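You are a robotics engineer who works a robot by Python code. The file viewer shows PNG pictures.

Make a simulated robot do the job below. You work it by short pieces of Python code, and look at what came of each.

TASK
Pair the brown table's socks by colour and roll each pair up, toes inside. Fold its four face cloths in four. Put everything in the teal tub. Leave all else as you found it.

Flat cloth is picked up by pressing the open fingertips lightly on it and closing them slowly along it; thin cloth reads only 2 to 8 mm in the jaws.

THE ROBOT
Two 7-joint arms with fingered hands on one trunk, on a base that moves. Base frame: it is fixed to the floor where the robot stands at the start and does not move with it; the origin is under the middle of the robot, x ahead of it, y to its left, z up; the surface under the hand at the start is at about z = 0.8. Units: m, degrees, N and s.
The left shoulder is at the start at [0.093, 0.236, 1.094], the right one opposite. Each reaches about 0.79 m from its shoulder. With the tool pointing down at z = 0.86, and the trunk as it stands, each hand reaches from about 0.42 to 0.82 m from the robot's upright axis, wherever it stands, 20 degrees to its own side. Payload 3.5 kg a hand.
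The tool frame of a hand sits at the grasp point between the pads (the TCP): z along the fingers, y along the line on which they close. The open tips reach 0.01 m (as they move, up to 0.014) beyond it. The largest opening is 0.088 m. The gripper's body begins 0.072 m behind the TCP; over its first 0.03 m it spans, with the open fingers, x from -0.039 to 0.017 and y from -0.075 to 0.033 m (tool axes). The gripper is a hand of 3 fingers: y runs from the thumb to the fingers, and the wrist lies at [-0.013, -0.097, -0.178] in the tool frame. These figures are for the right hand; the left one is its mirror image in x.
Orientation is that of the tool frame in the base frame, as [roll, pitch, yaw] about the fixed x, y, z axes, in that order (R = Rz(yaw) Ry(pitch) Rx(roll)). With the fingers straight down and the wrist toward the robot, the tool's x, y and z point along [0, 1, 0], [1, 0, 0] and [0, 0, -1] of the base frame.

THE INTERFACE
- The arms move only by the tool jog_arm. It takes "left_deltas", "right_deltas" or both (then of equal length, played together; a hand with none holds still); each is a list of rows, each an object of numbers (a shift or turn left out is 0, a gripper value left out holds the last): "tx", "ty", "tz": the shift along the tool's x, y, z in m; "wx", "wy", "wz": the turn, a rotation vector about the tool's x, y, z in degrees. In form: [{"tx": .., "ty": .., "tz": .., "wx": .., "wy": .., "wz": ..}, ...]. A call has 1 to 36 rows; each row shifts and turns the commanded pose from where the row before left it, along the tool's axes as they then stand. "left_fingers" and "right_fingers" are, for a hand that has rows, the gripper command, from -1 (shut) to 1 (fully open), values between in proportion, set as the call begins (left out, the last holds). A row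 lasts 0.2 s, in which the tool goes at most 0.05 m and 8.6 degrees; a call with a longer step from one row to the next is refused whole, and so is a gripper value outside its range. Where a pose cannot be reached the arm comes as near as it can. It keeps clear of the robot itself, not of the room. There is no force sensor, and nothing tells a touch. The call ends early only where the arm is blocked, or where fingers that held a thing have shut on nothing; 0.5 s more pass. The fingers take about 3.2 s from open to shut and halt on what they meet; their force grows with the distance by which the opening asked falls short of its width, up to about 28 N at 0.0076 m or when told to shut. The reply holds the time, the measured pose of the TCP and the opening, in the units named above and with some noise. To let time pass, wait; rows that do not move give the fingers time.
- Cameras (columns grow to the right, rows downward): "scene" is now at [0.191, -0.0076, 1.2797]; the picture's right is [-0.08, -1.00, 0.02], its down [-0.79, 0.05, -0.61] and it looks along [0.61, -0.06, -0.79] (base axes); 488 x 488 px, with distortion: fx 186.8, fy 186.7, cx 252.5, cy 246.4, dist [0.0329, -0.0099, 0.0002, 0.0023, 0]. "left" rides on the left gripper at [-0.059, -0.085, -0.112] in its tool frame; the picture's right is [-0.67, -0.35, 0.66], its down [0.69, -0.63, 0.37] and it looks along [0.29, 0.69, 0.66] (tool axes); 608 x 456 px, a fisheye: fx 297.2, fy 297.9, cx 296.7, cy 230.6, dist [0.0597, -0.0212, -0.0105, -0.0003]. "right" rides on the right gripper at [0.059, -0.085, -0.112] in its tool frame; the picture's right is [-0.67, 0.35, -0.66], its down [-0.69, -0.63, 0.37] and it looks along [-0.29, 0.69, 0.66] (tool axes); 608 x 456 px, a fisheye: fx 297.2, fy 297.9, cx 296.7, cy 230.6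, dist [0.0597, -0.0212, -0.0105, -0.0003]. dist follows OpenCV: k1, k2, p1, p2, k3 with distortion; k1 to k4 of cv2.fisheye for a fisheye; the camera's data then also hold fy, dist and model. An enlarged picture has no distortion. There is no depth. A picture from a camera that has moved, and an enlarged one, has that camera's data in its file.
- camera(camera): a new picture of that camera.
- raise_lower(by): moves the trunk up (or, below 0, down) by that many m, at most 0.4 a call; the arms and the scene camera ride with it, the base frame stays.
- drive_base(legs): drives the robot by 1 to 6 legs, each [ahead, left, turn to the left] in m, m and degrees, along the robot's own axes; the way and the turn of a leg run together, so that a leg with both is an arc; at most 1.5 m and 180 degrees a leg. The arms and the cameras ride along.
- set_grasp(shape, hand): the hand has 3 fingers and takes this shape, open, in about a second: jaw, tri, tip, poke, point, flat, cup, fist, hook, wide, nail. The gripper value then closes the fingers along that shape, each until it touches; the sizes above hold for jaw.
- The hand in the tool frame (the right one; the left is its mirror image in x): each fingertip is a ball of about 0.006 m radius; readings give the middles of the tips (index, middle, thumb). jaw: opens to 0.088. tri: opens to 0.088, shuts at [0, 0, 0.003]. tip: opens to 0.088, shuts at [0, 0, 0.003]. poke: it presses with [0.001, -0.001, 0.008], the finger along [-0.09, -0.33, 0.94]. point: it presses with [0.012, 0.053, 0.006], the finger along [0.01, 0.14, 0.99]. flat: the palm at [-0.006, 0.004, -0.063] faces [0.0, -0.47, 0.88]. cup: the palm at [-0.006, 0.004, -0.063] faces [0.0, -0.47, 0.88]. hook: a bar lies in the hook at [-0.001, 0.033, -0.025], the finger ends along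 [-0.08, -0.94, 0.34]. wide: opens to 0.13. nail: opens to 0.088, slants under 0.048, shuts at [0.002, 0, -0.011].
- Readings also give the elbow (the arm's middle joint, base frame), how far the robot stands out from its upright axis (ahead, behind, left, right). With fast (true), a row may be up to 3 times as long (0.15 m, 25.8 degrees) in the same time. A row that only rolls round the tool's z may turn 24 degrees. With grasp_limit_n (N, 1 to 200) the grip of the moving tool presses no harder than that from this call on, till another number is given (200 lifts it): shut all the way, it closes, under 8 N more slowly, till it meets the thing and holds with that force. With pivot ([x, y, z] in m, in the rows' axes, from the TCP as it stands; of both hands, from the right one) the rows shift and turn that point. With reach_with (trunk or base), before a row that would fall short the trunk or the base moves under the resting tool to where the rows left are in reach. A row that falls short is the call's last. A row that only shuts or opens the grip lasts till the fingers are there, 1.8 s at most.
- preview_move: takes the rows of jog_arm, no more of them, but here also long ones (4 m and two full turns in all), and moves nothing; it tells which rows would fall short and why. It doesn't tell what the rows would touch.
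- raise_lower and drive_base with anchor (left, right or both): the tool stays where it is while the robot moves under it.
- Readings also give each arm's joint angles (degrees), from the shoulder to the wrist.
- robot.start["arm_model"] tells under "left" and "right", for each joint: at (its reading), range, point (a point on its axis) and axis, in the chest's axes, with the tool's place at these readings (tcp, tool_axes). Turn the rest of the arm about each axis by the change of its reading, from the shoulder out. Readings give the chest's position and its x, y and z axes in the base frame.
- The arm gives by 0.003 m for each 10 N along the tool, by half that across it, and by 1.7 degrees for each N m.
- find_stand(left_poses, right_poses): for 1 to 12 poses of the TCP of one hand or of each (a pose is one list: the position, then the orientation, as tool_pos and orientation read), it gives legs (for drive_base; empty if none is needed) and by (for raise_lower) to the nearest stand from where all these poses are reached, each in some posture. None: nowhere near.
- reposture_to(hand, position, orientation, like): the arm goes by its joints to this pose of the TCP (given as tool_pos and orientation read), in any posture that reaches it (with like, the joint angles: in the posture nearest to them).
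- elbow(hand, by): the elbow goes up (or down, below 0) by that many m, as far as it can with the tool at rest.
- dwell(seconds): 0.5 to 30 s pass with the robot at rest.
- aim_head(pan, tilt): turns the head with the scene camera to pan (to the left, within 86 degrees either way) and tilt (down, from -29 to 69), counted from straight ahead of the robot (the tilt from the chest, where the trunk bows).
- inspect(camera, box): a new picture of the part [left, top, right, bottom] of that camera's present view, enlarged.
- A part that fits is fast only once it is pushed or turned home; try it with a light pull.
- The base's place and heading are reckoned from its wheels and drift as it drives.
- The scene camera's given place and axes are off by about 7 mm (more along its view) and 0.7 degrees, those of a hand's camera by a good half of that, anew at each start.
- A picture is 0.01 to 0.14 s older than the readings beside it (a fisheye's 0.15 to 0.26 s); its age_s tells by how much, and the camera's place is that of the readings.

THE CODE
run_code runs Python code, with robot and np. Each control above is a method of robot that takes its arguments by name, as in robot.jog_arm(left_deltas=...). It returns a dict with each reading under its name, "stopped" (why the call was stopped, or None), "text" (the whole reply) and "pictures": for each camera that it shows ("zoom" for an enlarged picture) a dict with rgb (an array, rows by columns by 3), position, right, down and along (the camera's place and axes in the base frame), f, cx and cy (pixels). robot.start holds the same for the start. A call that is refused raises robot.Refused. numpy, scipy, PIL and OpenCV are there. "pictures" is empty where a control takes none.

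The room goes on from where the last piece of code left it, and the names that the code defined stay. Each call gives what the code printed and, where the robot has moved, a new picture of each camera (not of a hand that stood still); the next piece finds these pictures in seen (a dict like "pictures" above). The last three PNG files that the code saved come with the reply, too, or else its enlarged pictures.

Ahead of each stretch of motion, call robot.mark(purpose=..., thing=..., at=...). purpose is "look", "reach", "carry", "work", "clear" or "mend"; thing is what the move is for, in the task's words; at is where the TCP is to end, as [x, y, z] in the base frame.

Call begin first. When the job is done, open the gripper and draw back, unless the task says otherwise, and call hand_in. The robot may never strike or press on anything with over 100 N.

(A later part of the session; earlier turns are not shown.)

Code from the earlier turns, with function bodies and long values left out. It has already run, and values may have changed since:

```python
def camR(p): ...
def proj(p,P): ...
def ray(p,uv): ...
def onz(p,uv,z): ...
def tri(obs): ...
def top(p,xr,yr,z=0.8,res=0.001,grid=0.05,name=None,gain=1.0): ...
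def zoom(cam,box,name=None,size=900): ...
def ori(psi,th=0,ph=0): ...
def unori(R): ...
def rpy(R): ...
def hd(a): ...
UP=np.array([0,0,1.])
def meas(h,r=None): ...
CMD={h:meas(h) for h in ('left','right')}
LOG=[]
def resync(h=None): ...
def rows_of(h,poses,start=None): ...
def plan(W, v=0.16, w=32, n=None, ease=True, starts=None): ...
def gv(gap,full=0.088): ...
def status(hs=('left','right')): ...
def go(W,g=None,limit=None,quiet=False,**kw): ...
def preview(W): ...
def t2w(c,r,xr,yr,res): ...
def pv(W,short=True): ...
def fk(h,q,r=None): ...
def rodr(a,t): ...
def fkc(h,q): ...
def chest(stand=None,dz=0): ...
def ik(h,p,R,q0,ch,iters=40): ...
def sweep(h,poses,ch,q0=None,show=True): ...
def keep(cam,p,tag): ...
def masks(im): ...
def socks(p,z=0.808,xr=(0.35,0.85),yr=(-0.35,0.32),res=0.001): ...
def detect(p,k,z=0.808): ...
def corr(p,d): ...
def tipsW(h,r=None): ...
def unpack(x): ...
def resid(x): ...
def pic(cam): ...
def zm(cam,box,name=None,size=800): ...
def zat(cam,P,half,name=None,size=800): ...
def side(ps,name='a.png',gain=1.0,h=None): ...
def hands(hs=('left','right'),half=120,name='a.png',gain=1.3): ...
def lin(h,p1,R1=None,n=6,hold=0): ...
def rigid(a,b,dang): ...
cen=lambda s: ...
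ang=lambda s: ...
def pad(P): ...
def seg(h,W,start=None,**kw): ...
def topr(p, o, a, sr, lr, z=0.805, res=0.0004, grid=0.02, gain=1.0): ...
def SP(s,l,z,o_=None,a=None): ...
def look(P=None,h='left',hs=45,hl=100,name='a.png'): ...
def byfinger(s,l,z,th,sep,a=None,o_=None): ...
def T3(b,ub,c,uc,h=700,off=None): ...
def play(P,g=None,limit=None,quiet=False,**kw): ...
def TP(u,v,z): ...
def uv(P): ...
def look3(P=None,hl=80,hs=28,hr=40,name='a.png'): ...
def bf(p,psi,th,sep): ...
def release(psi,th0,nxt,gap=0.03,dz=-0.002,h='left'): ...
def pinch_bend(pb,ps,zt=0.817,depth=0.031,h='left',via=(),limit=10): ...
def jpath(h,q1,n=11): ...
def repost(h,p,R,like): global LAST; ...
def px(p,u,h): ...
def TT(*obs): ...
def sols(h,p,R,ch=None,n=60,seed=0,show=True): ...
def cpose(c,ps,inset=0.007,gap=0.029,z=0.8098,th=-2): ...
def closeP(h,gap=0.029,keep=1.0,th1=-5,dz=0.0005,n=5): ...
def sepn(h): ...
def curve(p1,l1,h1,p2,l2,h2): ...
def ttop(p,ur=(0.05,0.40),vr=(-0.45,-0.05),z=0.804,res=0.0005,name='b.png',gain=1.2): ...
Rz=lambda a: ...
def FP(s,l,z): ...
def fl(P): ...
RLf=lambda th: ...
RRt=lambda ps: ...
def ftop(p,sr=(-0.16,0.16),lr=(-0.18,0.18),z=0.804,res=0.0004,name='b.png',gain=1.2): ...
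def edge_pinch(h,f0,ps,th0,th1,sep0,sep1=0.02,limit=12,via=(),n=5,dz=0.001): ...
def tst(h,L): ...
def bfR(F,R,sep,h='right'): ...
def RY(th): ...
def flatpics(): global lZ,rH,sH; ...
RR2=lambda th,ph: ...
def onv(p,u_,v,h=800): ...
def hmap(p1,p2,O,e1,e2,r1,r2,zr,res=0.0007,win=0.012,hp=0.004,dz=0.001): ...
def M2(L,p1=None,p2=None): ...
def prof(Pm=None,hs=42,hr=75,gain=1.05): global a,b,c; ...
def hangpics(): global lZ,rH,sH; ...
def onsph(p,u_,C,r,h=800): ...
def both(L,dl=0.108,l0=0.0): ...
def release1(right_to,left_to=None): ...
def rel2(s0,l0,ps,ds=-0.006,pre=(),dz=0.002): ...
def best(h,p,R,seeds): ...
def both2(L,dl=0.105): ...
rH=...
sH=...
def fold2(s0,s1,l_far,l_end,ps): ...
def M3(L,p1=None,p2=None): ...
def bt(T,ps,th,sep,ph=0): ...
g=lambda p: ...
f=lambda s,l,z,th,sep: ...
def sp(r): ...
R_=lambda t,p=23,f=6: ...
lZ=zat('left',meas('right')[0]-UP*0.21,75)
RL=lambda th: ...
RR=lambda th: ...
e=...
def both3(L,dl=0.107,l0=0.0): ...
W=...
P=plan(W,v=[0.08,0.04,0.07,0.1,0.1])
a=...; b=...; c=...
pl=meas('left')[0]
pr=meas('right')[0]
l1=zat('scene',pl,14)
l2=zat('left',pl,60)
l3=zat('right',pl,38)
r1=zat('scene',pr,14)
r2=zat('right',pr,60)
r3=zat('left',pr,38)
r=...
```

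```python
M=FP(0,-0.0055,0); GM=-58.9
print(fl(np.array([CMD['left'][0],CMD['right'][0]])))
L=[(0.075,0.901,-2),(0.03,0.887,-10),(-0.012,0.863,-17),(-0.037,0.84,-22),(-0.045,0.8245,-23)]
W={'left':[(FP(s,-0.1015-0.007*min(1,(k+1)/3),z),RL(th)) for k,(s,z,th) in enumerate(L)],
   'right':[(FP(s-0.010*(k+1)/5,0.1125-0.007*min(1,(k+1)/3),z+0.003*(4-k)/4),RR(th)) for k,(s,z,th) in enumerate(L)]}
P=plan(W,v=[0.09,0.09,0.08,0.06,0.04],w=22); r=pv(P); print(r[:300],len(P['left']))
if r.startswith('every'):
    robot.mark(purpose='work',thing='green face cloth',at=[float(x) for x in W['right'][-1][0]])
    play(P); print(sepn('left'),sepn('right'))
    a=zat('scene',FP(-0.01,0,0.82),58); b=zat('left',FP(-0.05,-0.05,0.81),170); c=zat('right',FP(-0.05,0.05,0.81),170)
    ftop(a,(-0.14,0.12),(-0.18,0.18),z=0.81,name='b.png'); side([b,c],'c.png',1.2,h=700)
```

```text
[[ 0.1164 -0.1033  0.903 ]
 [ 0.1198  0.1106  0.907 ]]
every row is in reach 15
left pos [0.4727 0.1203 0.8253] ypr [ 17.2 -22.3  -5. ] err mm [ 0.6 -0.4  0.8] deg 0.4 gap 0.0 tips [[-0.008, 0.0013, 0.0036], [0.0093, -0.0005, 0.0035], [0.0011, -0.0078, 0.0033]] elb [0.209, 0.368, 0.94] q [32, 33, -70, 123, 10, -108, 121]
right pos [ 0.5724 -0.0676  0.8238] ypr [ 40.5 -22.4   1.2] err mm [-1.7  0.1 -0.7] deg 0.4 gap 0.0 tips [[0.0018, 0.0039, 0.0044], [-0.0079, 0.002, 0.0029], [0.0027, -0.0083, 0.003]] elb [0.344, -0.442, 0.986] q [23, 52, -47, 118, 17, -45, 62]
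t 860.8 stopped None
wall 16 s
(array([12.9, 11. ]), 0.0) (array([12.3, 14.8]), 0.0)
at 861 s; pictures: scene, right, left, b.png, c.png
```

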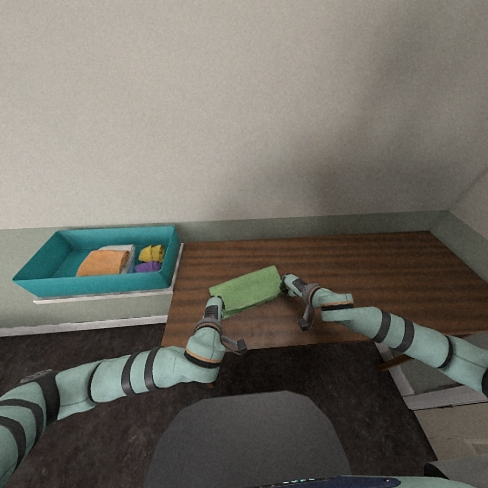

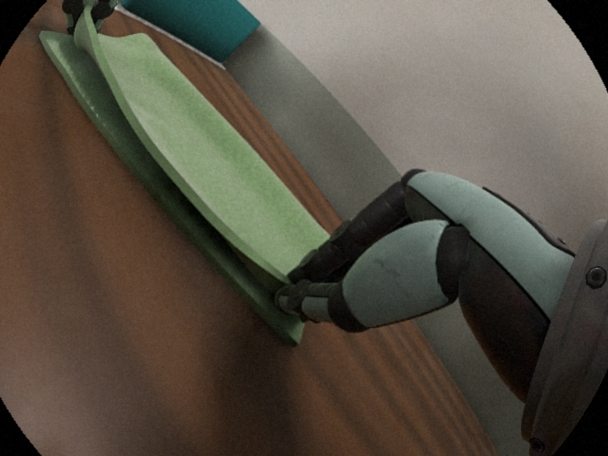

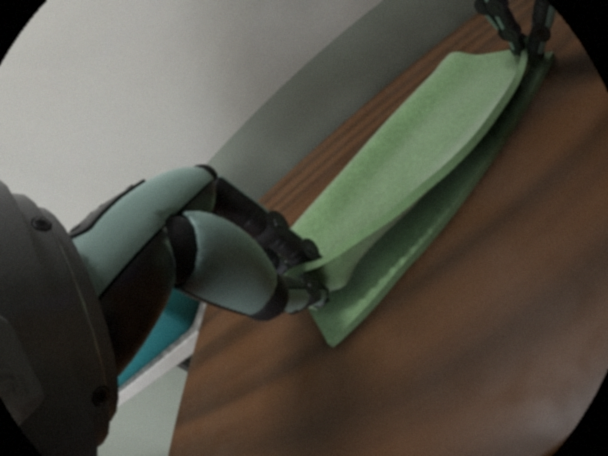

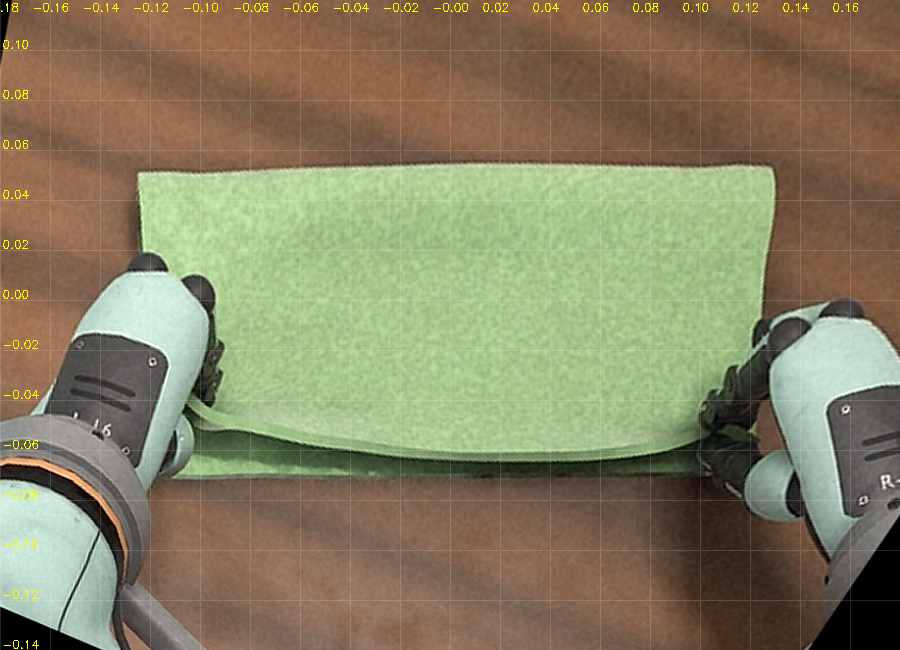

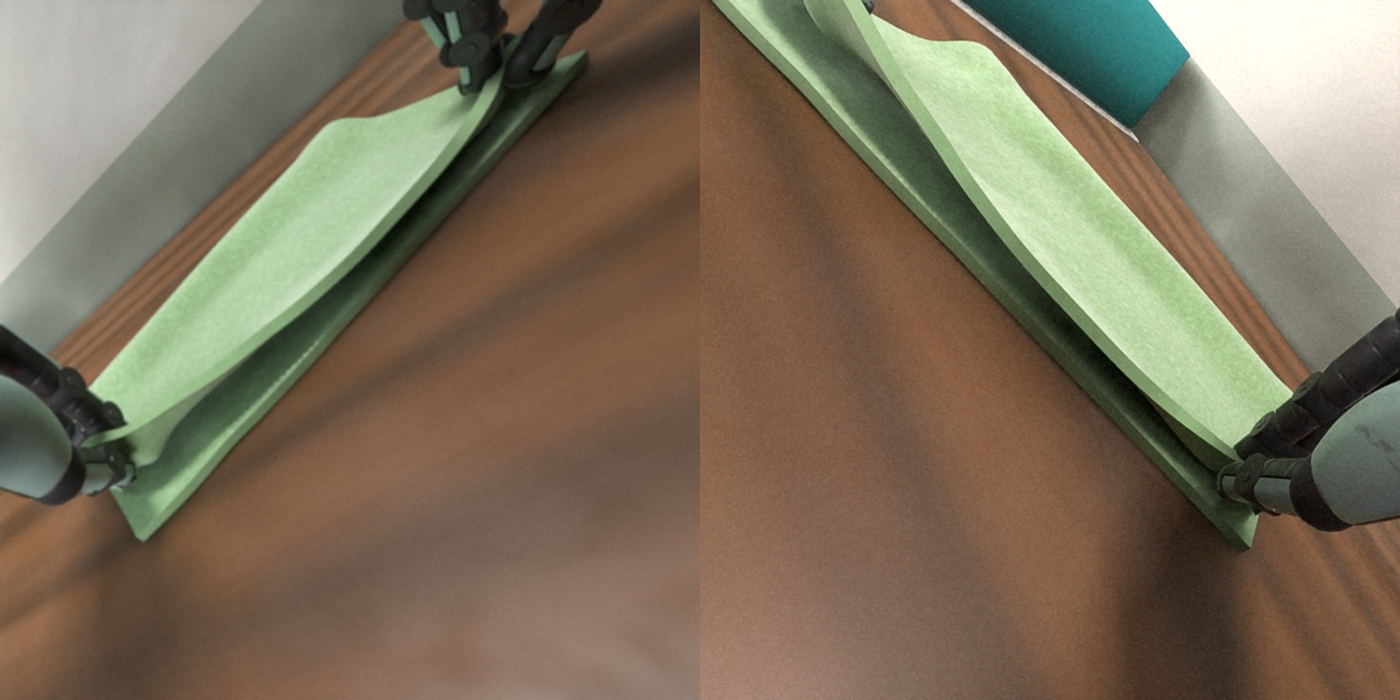

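```python
P=release1([(FP(-0.085,0.20,0.905),ori(60,-14)),(FP(-0.07,0.30,0.90),ori(84,-12))],left_to=(FP(-0.015,0.075,0.89),ori(-57,3)))
r=pv(P); print(r[:300],len(P['left']))
print(min(np.linalg.norm(l[0]-q[0]) for l,q in zip(P['left'],P['right'])))
if r.startswith('every'):
    robot.mark(purpose='reach',thing='green face cloth',at=[float(x) for x in FP(-0.012,0.112,0.812)])
    play(P,g={'left':gv(0.031),'right':gv(0.028)})
    a=zat('scene',FP(-0.01,0,0.82),58); b=zat('left',FP(-0.01,0.1,0.81),150); c=zat('right',FP(-0.01,0.11,0.81),100)
    ftop(a,(-0.14,0.12),(-0.18,0.18),z=0.81,name='b.png'); side([b,c],'c.png',1.2,h=800)
```

```text
every row is in reach 25
0.21308681972107701
left pos [ 0.5931 -0.0213  0.8913] ypr [-56.9   2.8  -0.2] err mm [ 0.5 -0.4  1.3] deg 0.3 gap 0.0305 tips [[-0.0056, 0.0218, 0.0034], [0.0093, 0.0218, 0.0043], [-0.0005, -0.0229, 0.0032]] elb [0.371, 0.282, 1.053] q [68, 18, -57, 81, 82, -74, 19]
right pos [ 0.6604 -0.2425  0.8992] ypr [ 83.9 -12.    0. ] err mm [-1.3 -0.5 -0.8] deg 0.1 gap 0.0305 tips [[0.0055, 0.0193, 0.0033], [-0.0087, 0.0201, 0.0035], [0.0008, -0.0204, 0.0019]] elb [0.399, -0.48, 1.133] q [47, 76, -53, 82, 151, -63, -61]
t 866.3 stopped None
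wall 9 s
at 866 s; pictures: scene, right, left, b.png, c.png
```

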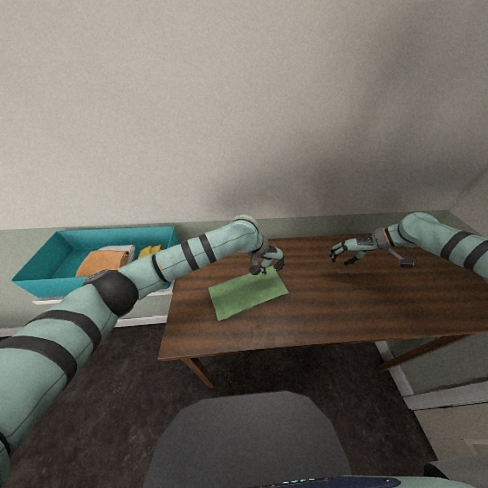

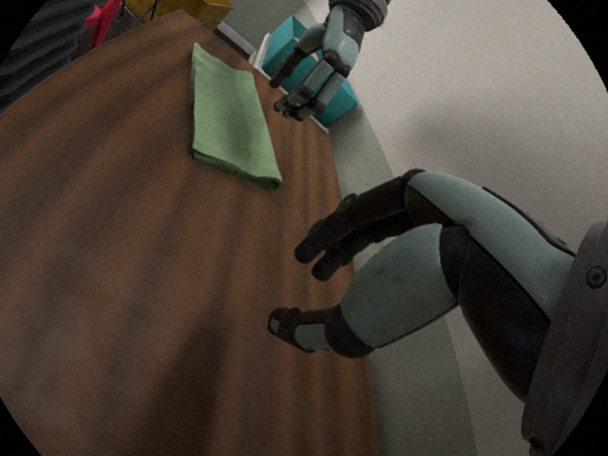

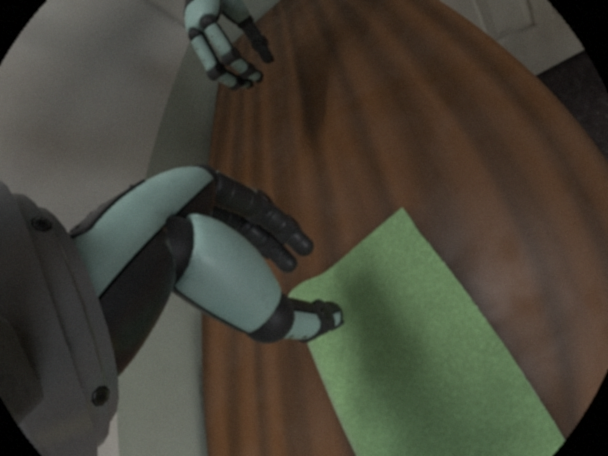

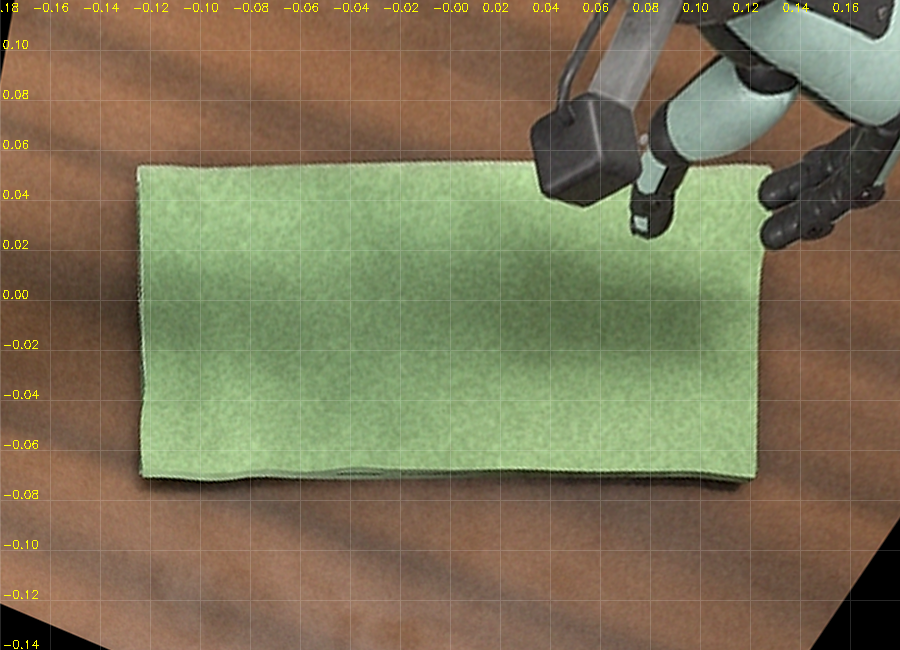

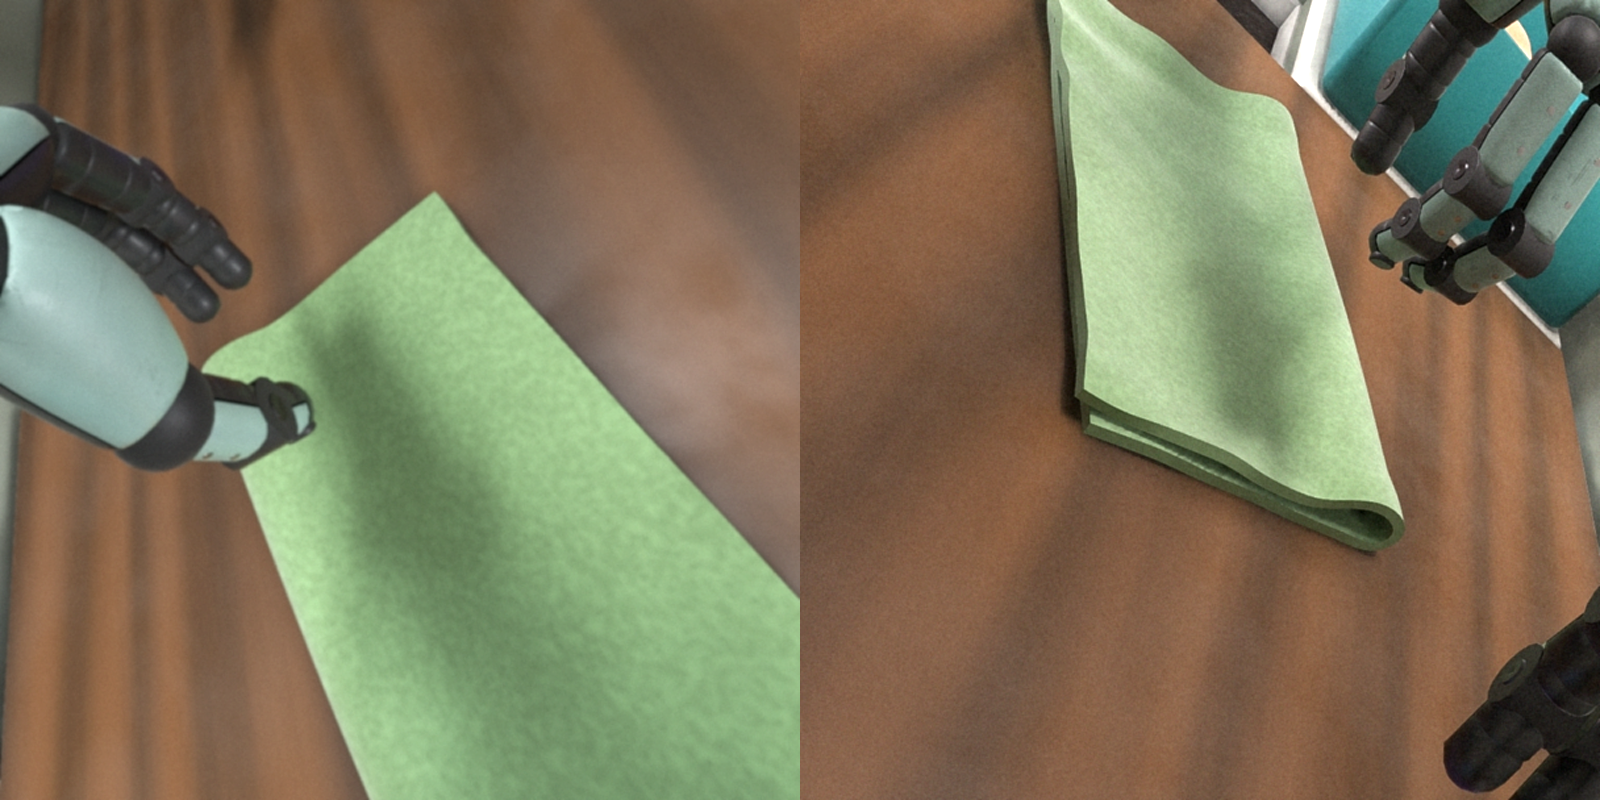

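```python
edge_pinch('left',FP(-0.012,0.123+0.008,0.807),GM,6,10,0.044)
a=zat('scene',FP(-0.02,0.1,0.82),24); b=zat('left',FP(-0.02,0.1,0.81),90); c=zat('right',FP(-0.012,0.11,0.815),55)
side([a,b],'a.png',1.2,h=800); side([g(c)],'c.png',1.0,h=800)
```

```text
down [ 0.0016 -0.0009  0.0015] [[0.621, -0.0708, 0.8083], [0.6337, -0.063, 0.8074], [0.6021, -0.0303, 0.8128]]
left pos [ 0.6089 -0.04    0.8145] ypr [-58.5   9.9   0.3] err mm [ 2.  -1.2  1.8] deg 0.4 gap 0.0 tips [[-0.0057, 0.0042, 0.0042], [0.0104, 0.0022, 0.005], [0.0001, -0.0122, 0.0044]] elb [0.3729, 0.218, 1.041] q [68, 5, -60, 58, 81, -71, 7]
t 870.0 stopped None
wall 7 s
(array([17.4, 17.7]), 0.0)
at 870 s; pictures: scene, left, a.png, c.png
```

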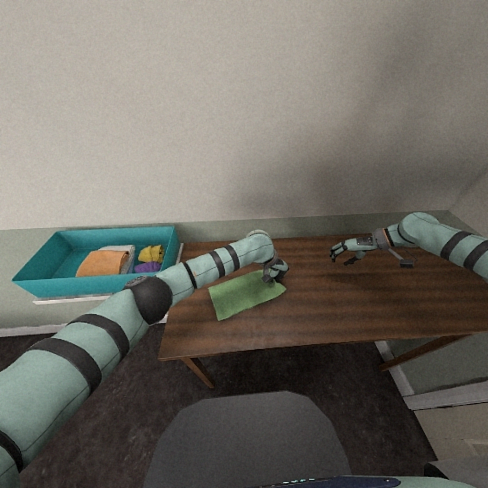

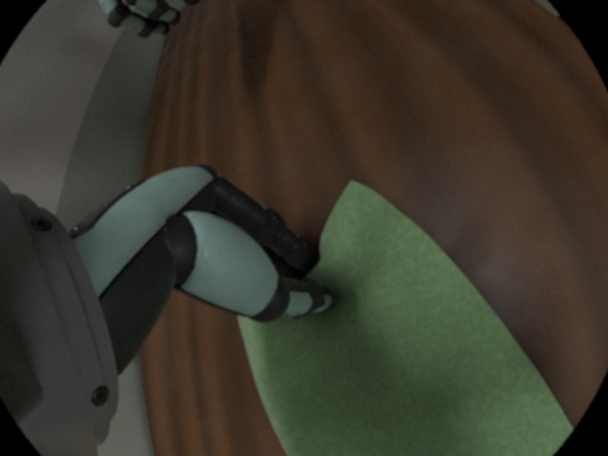

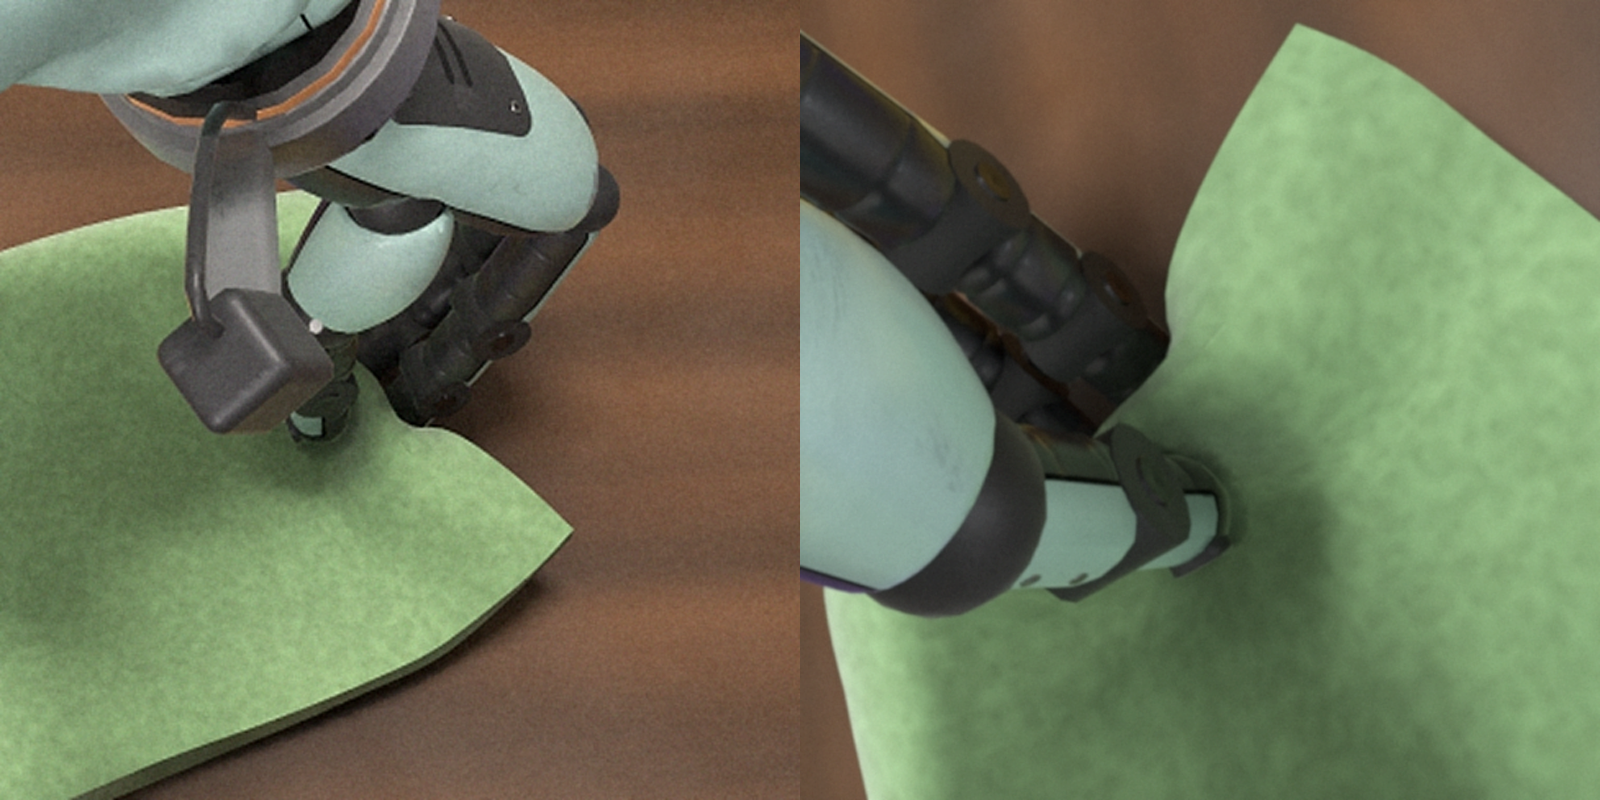

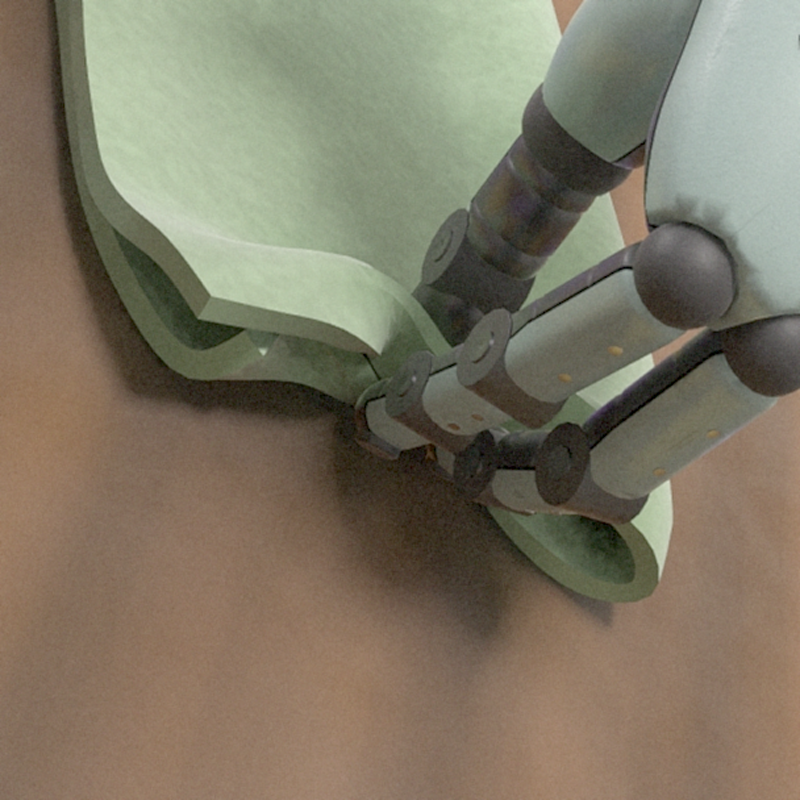

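```python
for i,r in enumerate(LOG):
    p,R=meas('left',r); e=unori(R)
    if r['clock']>330 and -75<e[0]<-35 and p[2]<0.85 and sp(r).max()<26 and i<218: print(i,round(r['clock']),uv(p).round(3),p[2].round(4),e.round(0),sp(r),np.array(r['left_fingertips']).round(4).tolist())
c=zat('right',FP(-0.02,0.108,0.812),30); side([g(c)],'c.png',1.1,h=800)
print(fl(tipsW('left')))
```

```text
154 492 [[ 0.201 -0.363]] 0.8138 [-58.  10.  -0.] [20.3 20. ] [[-0.0052, 0.0069, 0.0051], [0.009, 0.0049, 0.0048], [-0.0002, -0.0128, 0.0041]]
156 498 [[ 0.139 -0.183]] 0.8358 [-58. -29.  -0.] [16.3 15.9] [[-0.0012, 0.0046, 0.0044], [0.0073, 0.004, 0.0046], [0.0028, -0.0112, 0.0033]]
159 506 [[ 0.157 -0.219]] 0.8181 [-58.  28.  -0.] [19.6 20.4] [[-0.0037, 0.0038, 0.004], [0.0101, 0.0024, 0.0047], [0.0003, -0.0154, 0.0033]]
190 629 [[ 0.206 -0.352]] 0.8141 [-58.  10.  -0.] [18.2 18.5] [[-0.0067, 0.0063, 0.0049], [0.01, 0.0047, 0.0048], [-0.0003, -0.0107, 0.0043]]
191 633 [[ 0.142 -0.15 ]] 0.8362 [-58. -29.   0.] [16.3 16.6] [[-0.0011, 0.0062, 0.0044], [0.0093, 0.0044, 0.0038], [0.0009, -0.0099, 0.003]]
192 634 [[ 0.137 -0.144]] 0.8362 [-58. -29.   0.] [16.3 16.6] [[-0.0011, 0.0062, 0.0044], [0.0093, 0.0044, 0.0038], [0.0009, -0.0099, 0.003]]
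195 643 [[ 0.167 -0.216]] 0.8185 [-48.  31.   0.] [19.5 20.1] [[-0.0051, 0.0031, 0.0035], [0.0098, 0.0031, 0.0044], [0.0015, -0.0152, 0.0038]]
214 726 [[ 0.262 -0.357]] 0.8143 [-54.  10.   0.] [18.  19.1] [[-0.0064, 0.0044, 0.0035], [0.0101, 0.0036, 0.004], [-0.0001, -0.0125, 0.0038]]
215 730 [[ 0.178 -0.167]] 0.8376 [-54. -29.  -0.] [13.  14.8] [[-0.0096, 0.0019, 0.0022], [0.0103, 0.0028, 0.0037], [-0.0005, -0.0073, 0.0028]]
[[-0.0166  0.1032  0.8096]
 [-0.0005  0.101   0.8093]
 [-0.0109  0.087   0.8123]]
at 870 s; pictures: c.png
```

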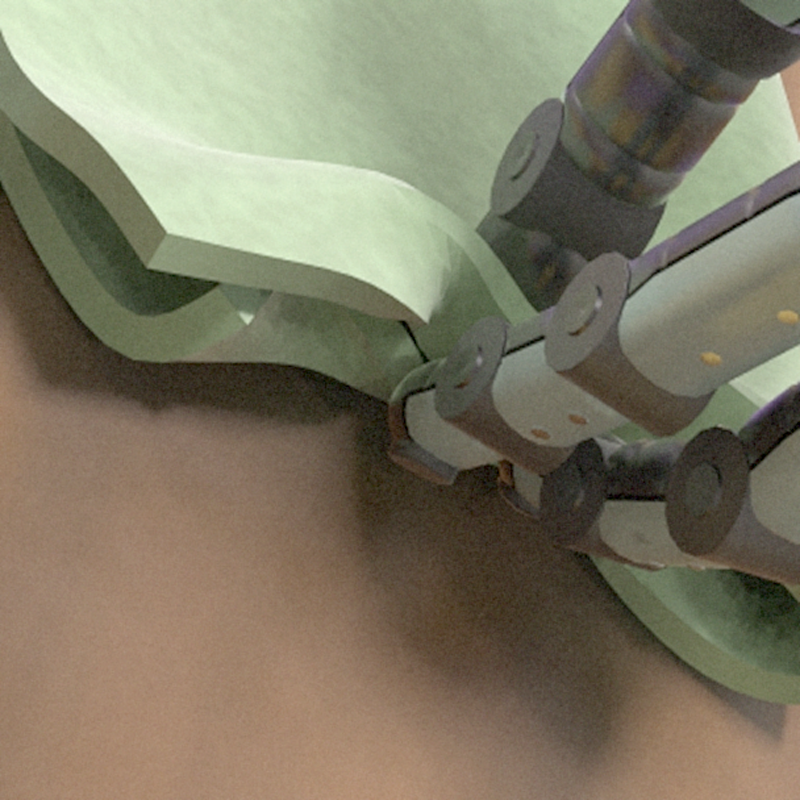

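```python
robot.mark(purpose='work',thing='green face cloth',at=[float(x) for x in FP(-0.010,-0.106,0.836)])
go({'left':[(FP(-0.011,0.094,0.826),ori(GM,9)),(FP(-0.011,0.088,0.842),ori(GM,5))]},v=0.045); print(sepn('left'))
c=zat('right',meas('left')[0]-UP*0.005,42); b=zat('left',meas('left')[0],80); side([g(c),b],'c.png',1.1,h=800)
```

```text
left pos [ 0.6038 -0.0308  0.8435] ypr [-58.6   4.9  -0.1] err mm [ 1.1 -0.8  1.5] deg 0.3 gap 0.0 tips [[-0.0071, 0.0024, 0.0035], [0.0062, 0.0021, 0.0045], [-0.0011, -0.0096, 0.003]] elb [0.369, 0.252, 1.038] q [66, 12, -58, 70, 81, -70, 10]
t 871.5 stopped None
wall 5 s
(array([13.4, 13.9]), 0.0)
at 871 s; pictures: scene, left, c.png
```

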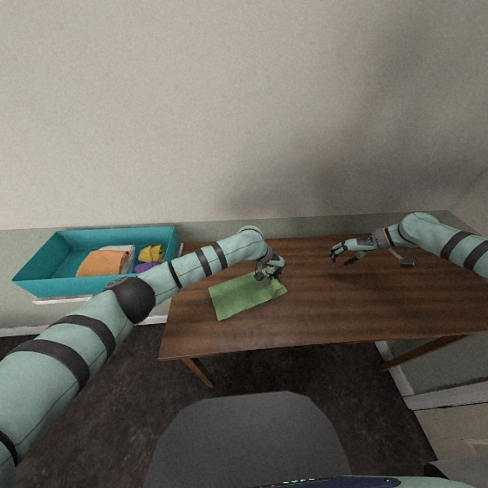

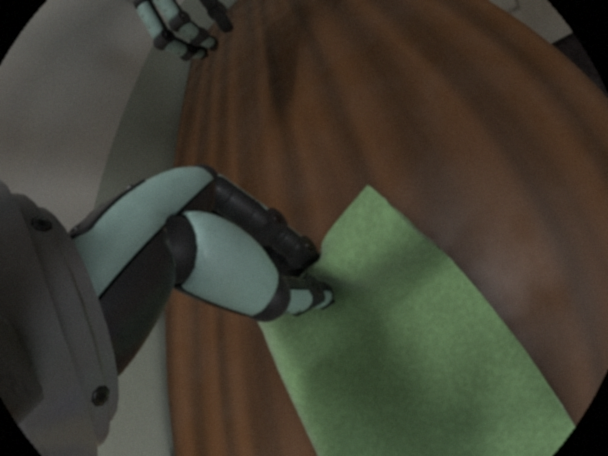

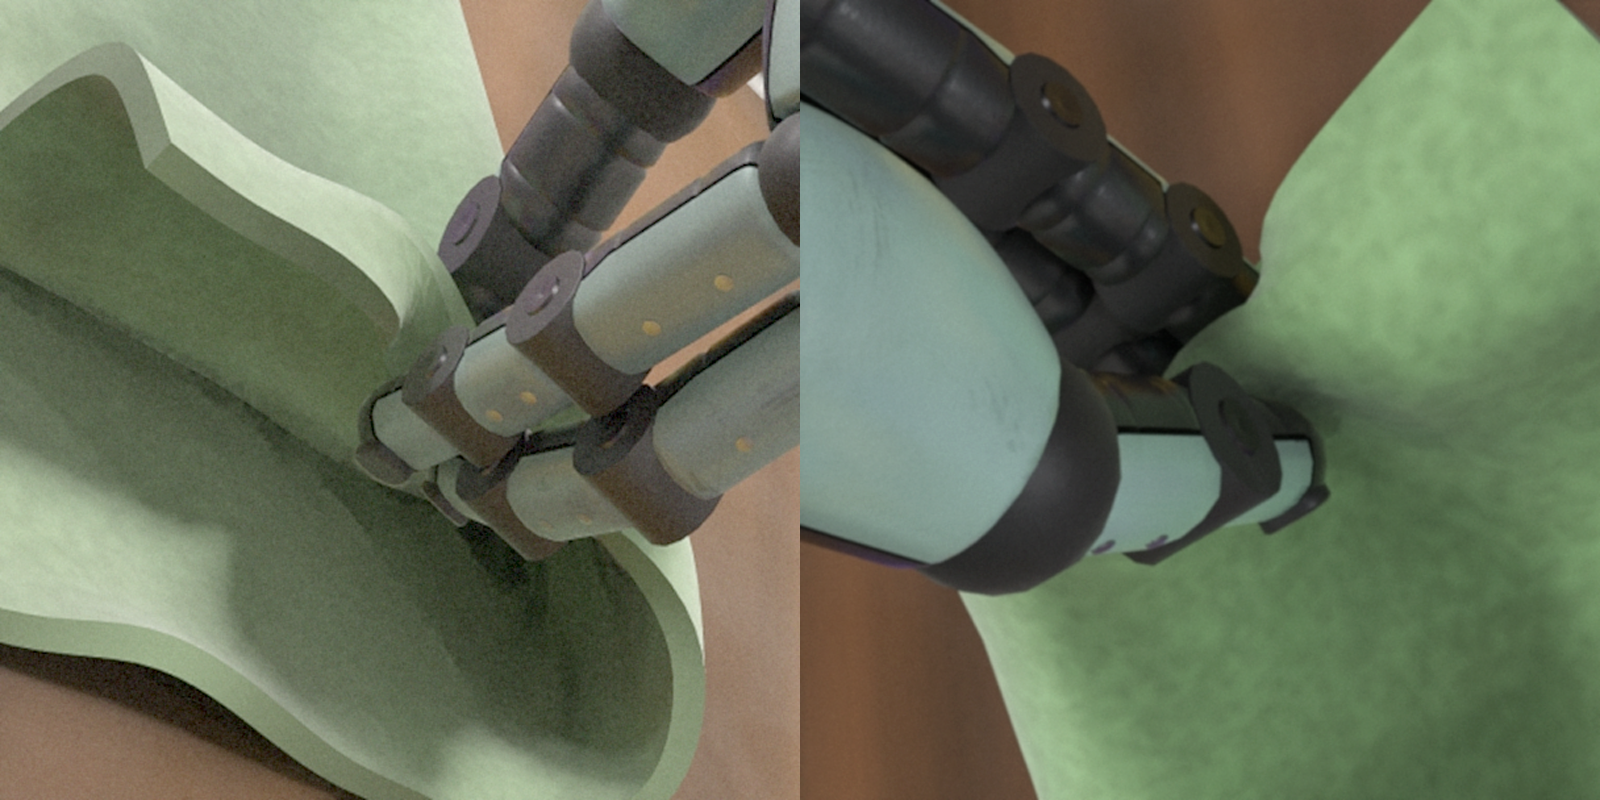

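```python
robot.mark(purpose='mend',thing='green face cloth',at=[float(x) for x in FP(-0.012,0.105,0.825)])
Tn=FP(-0.0115,0.0865,0.8135)
go({'left':[bt(Tn+UP*0.012,GM,6,0.014),bt(Tn,GM,4,0.014)]},v=0.05,quiet=True)
P=[bt(Tn+UP*dz,GM,t,s) for t,s,dz in [(3,0.016,0),(2,0.021,0),(1,0.027,0),(1,0.033,0),(1,0.039,0),(1,0.045,0),(1,0.051,0.001),(2,0.056,0.004)]]
P+=[bt(Tn+UP*0.011-0.004*hd(GM),GM,3,0.057),bt(Tn+UP*0.014-0.009*hd(GM),GM,4,0.057)]
play({'left':P},g={'left':gv(0.044)}); print(fl(tipsW('left')))
a=zat('scene',FP(-0.01,0.02,0.82),58); c=zat('right',FP(-0.012,0.11,0.815),60); b=zat('left',FP(-0.02,0.1,0.81),110); side([g(c),b],'c.png',1.1,h=800)
ftop(a,(-0.14,0.12),(-0.18,0.18),z=0.81,name='b.png');
```

```text
left pos [ 0.6139 -0.046   0.83  ] ypr [-58.6   3.8   0.2] err mm [ 2.2 -0.2  1.5] deg 0.4 gap 0.044 tips [[-0.0049, 0.0288, 0.0029], [0.0089, 0.0285, 0.003], [0.0, -0.0285, 0.0027]] elb [0.369, 0.232, 1.035] q [66, 8, -58, 63, 79, -67, 6]
t 874.9 stopped None
wall 6 s
[[-0.0145  0.1361  0.8252]
 [-0.0007  0.1357  0.8251]
 [-0.0099  0.0789  0.8292]]
at 875 s; pictures: scene, left, c.png, b.png
```

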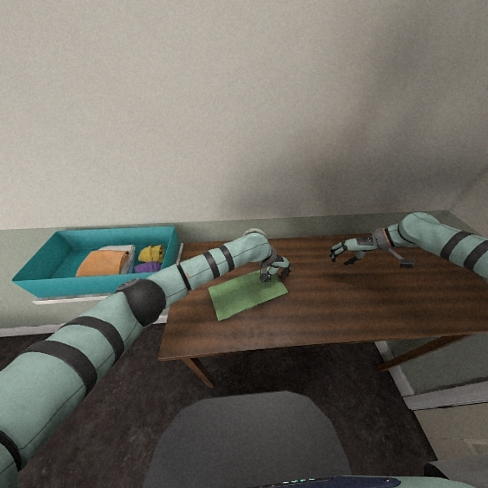

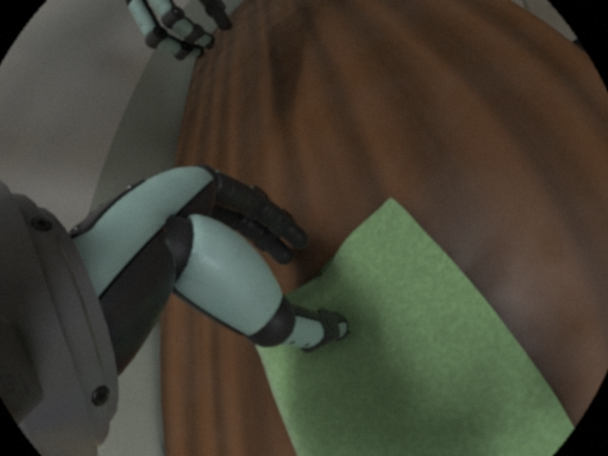

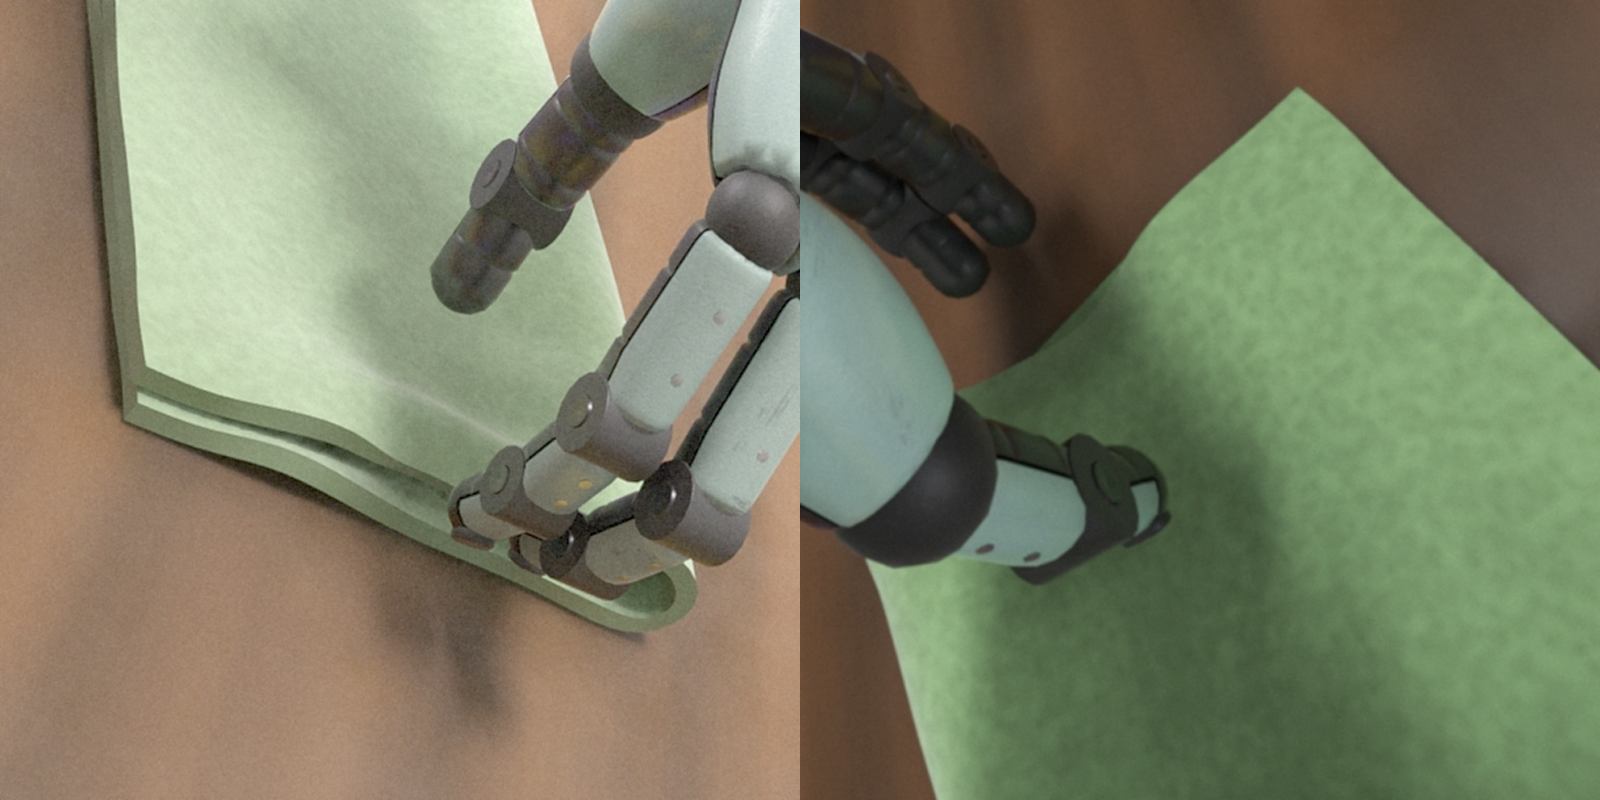

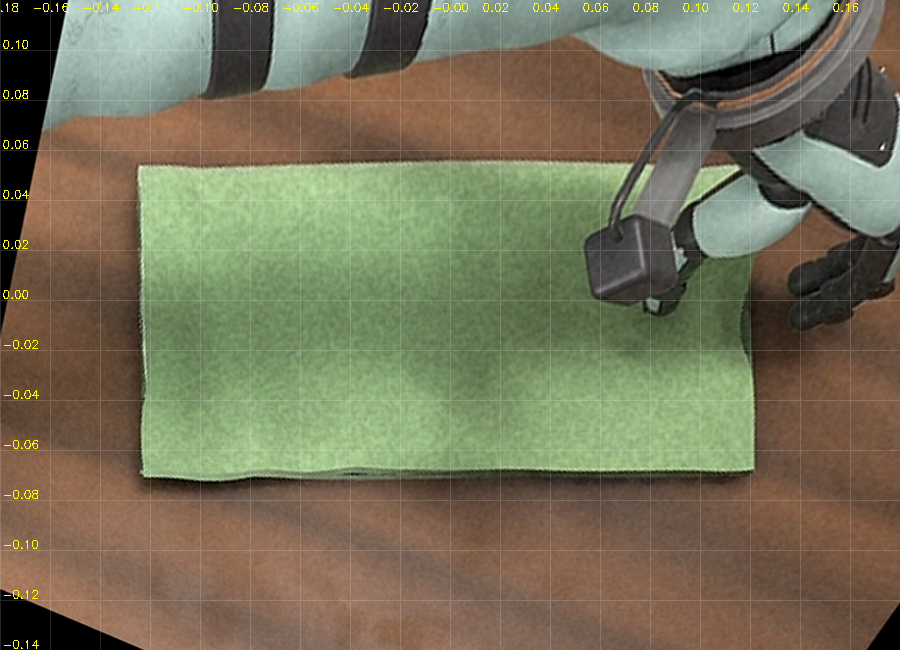

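```python
edge_pinch('left',FP(-0.0135,0.1255,0.8047),GM,4,10,0.056,sep1=0.022,n=7,dz=0.0005)
print(fl(tipsW('left')))
c=zat('right',FP(-0.015,0.095,0.815),45); b=zat('left',meas('left')[0],80); side([g(c),b],'c.png',1.1,h=800)
```

```text
down [ 0.0017 -0.0009  0.0029] [[0.618, -0.0674, 0.8077], [0.6296, -0.06, 0.8077], [0.5924, -0.0161, 0.8117]]
left pos [ 0.5982 -0.0267  0.8136] ypr [-58.6   9.7   0. ] err mm [ 1.1 -1.3  3.5] deg 0.4 gap 0.0 tips [[-0.0044, 0.0066, 0.005], [0.0092, 0.0055, 0.0052], [0.0008, -0.0146, 0.004]] elb [0.368, 0.237, 1.033] q [66, 9, -60, 64, 80, -72, 9]
t 878.3 stopped None
wall 11 s
(array([21.9, 21.8]), 0.0)
[[-0.0176  0.0885  0.8076]
 [-0.004   0.0874  0.8075]
 [-0.0125  0.0678  0.8121]]
at 879 s; pictures: scene, left, c.png
```

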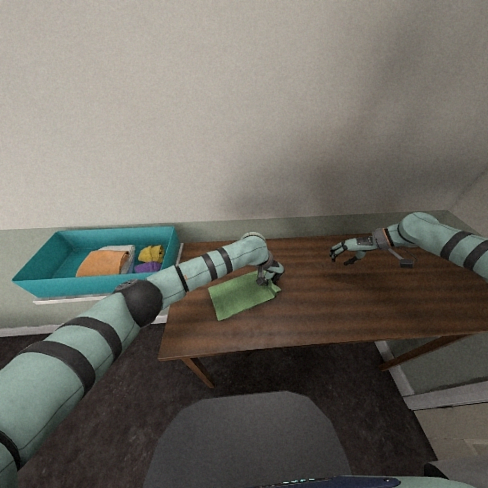

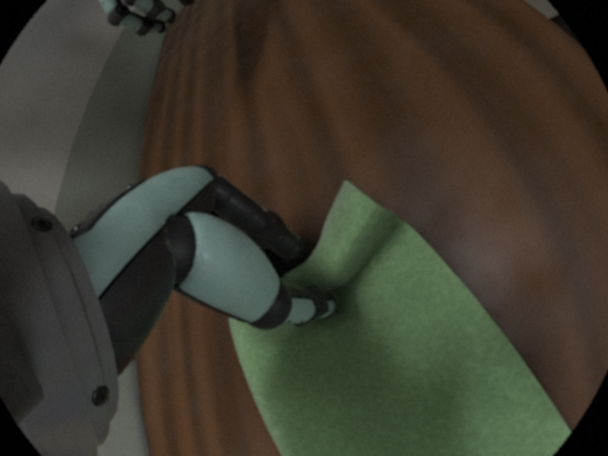

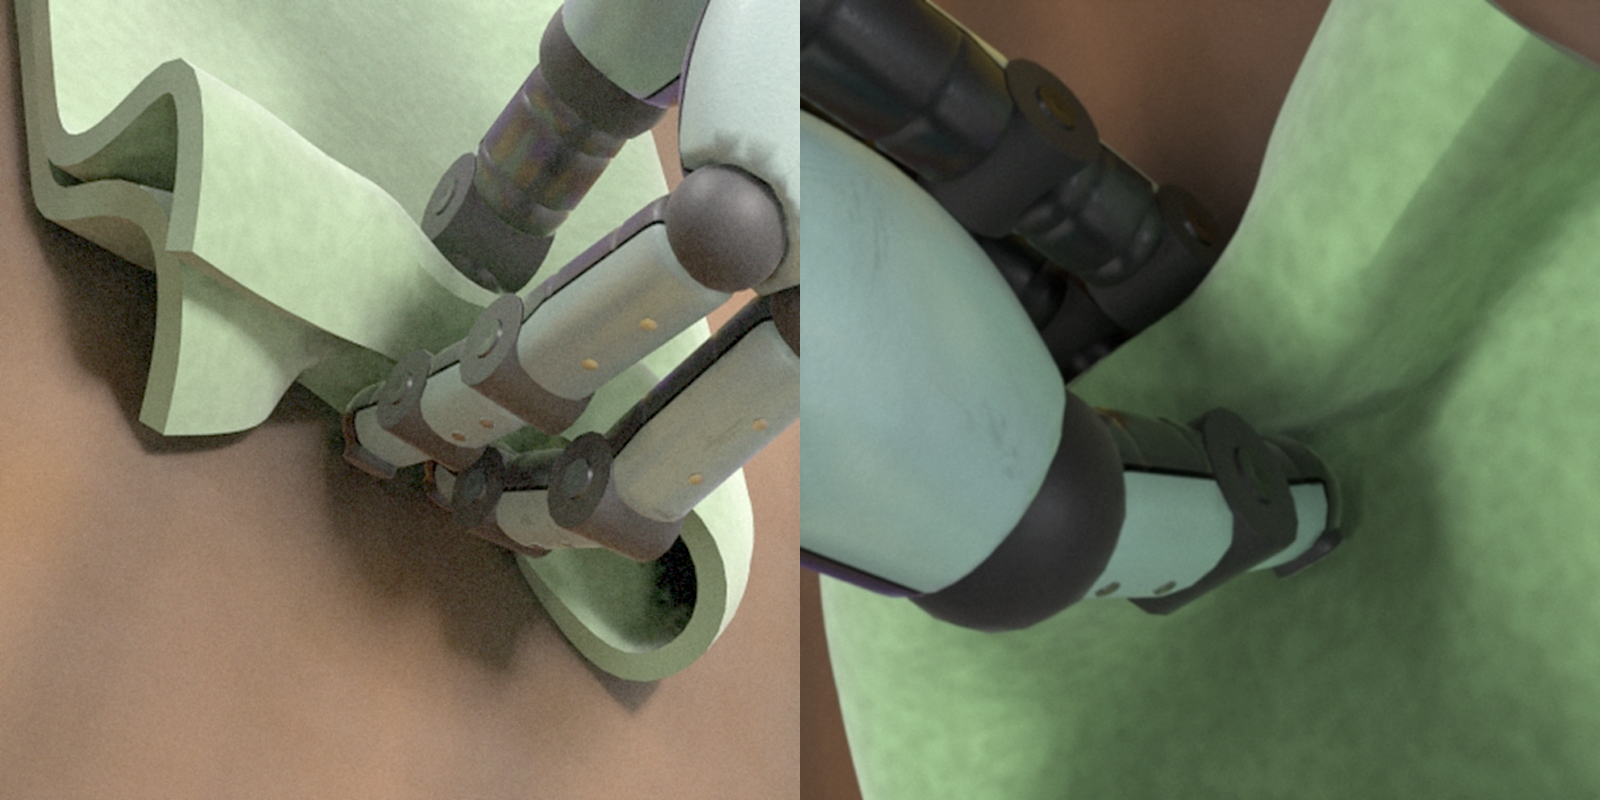

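```python
robot.mark(purpose='work',thing='green face cloth',at=[float(x) for x in FP(-0.011,-0.074,0.836)])
go({'left':[(FP(-0.0115,0.072,0.828),ori(GM,7)),(FP(-0.0115,0.057,0.852),ori(GM,-2)),(FP(-0.0115,0.030,0.867),ori(GM,-11))]},v=0.06,w=22); print(sepn('left'))
c=zat('right',meas('left')[0]-UP*0.015,50); b=zat('left',meas('left')[0],130); a=zat('scene',FP(-0.01,0.0,0.83),45); side([g(c),b],'c.png',1.1,h=800); side([a],'a.png',1.15,h=800)
```

```text
left pos [0.5733 0.019  0.8685] ypr [-58.8 -11.1   0.1] err mm [ 0.9 -0.4  1.5] deg 0.2 gap 0.0 tips [[-0.0019, 0.0049, 0.0042], [0.0086, 0.0053, 0.0052], [0.0026, -0.0119, 0.0023]] elb [0.313, 0.34, 1.002] q [53, 27, -52, 93, 77, -60, 5]
t 880.7 stopped None
wall 10 s
(array([17.5, 18.4]), 0.0)
at 881 s; pictures: scene, left, c.png, a.png
```

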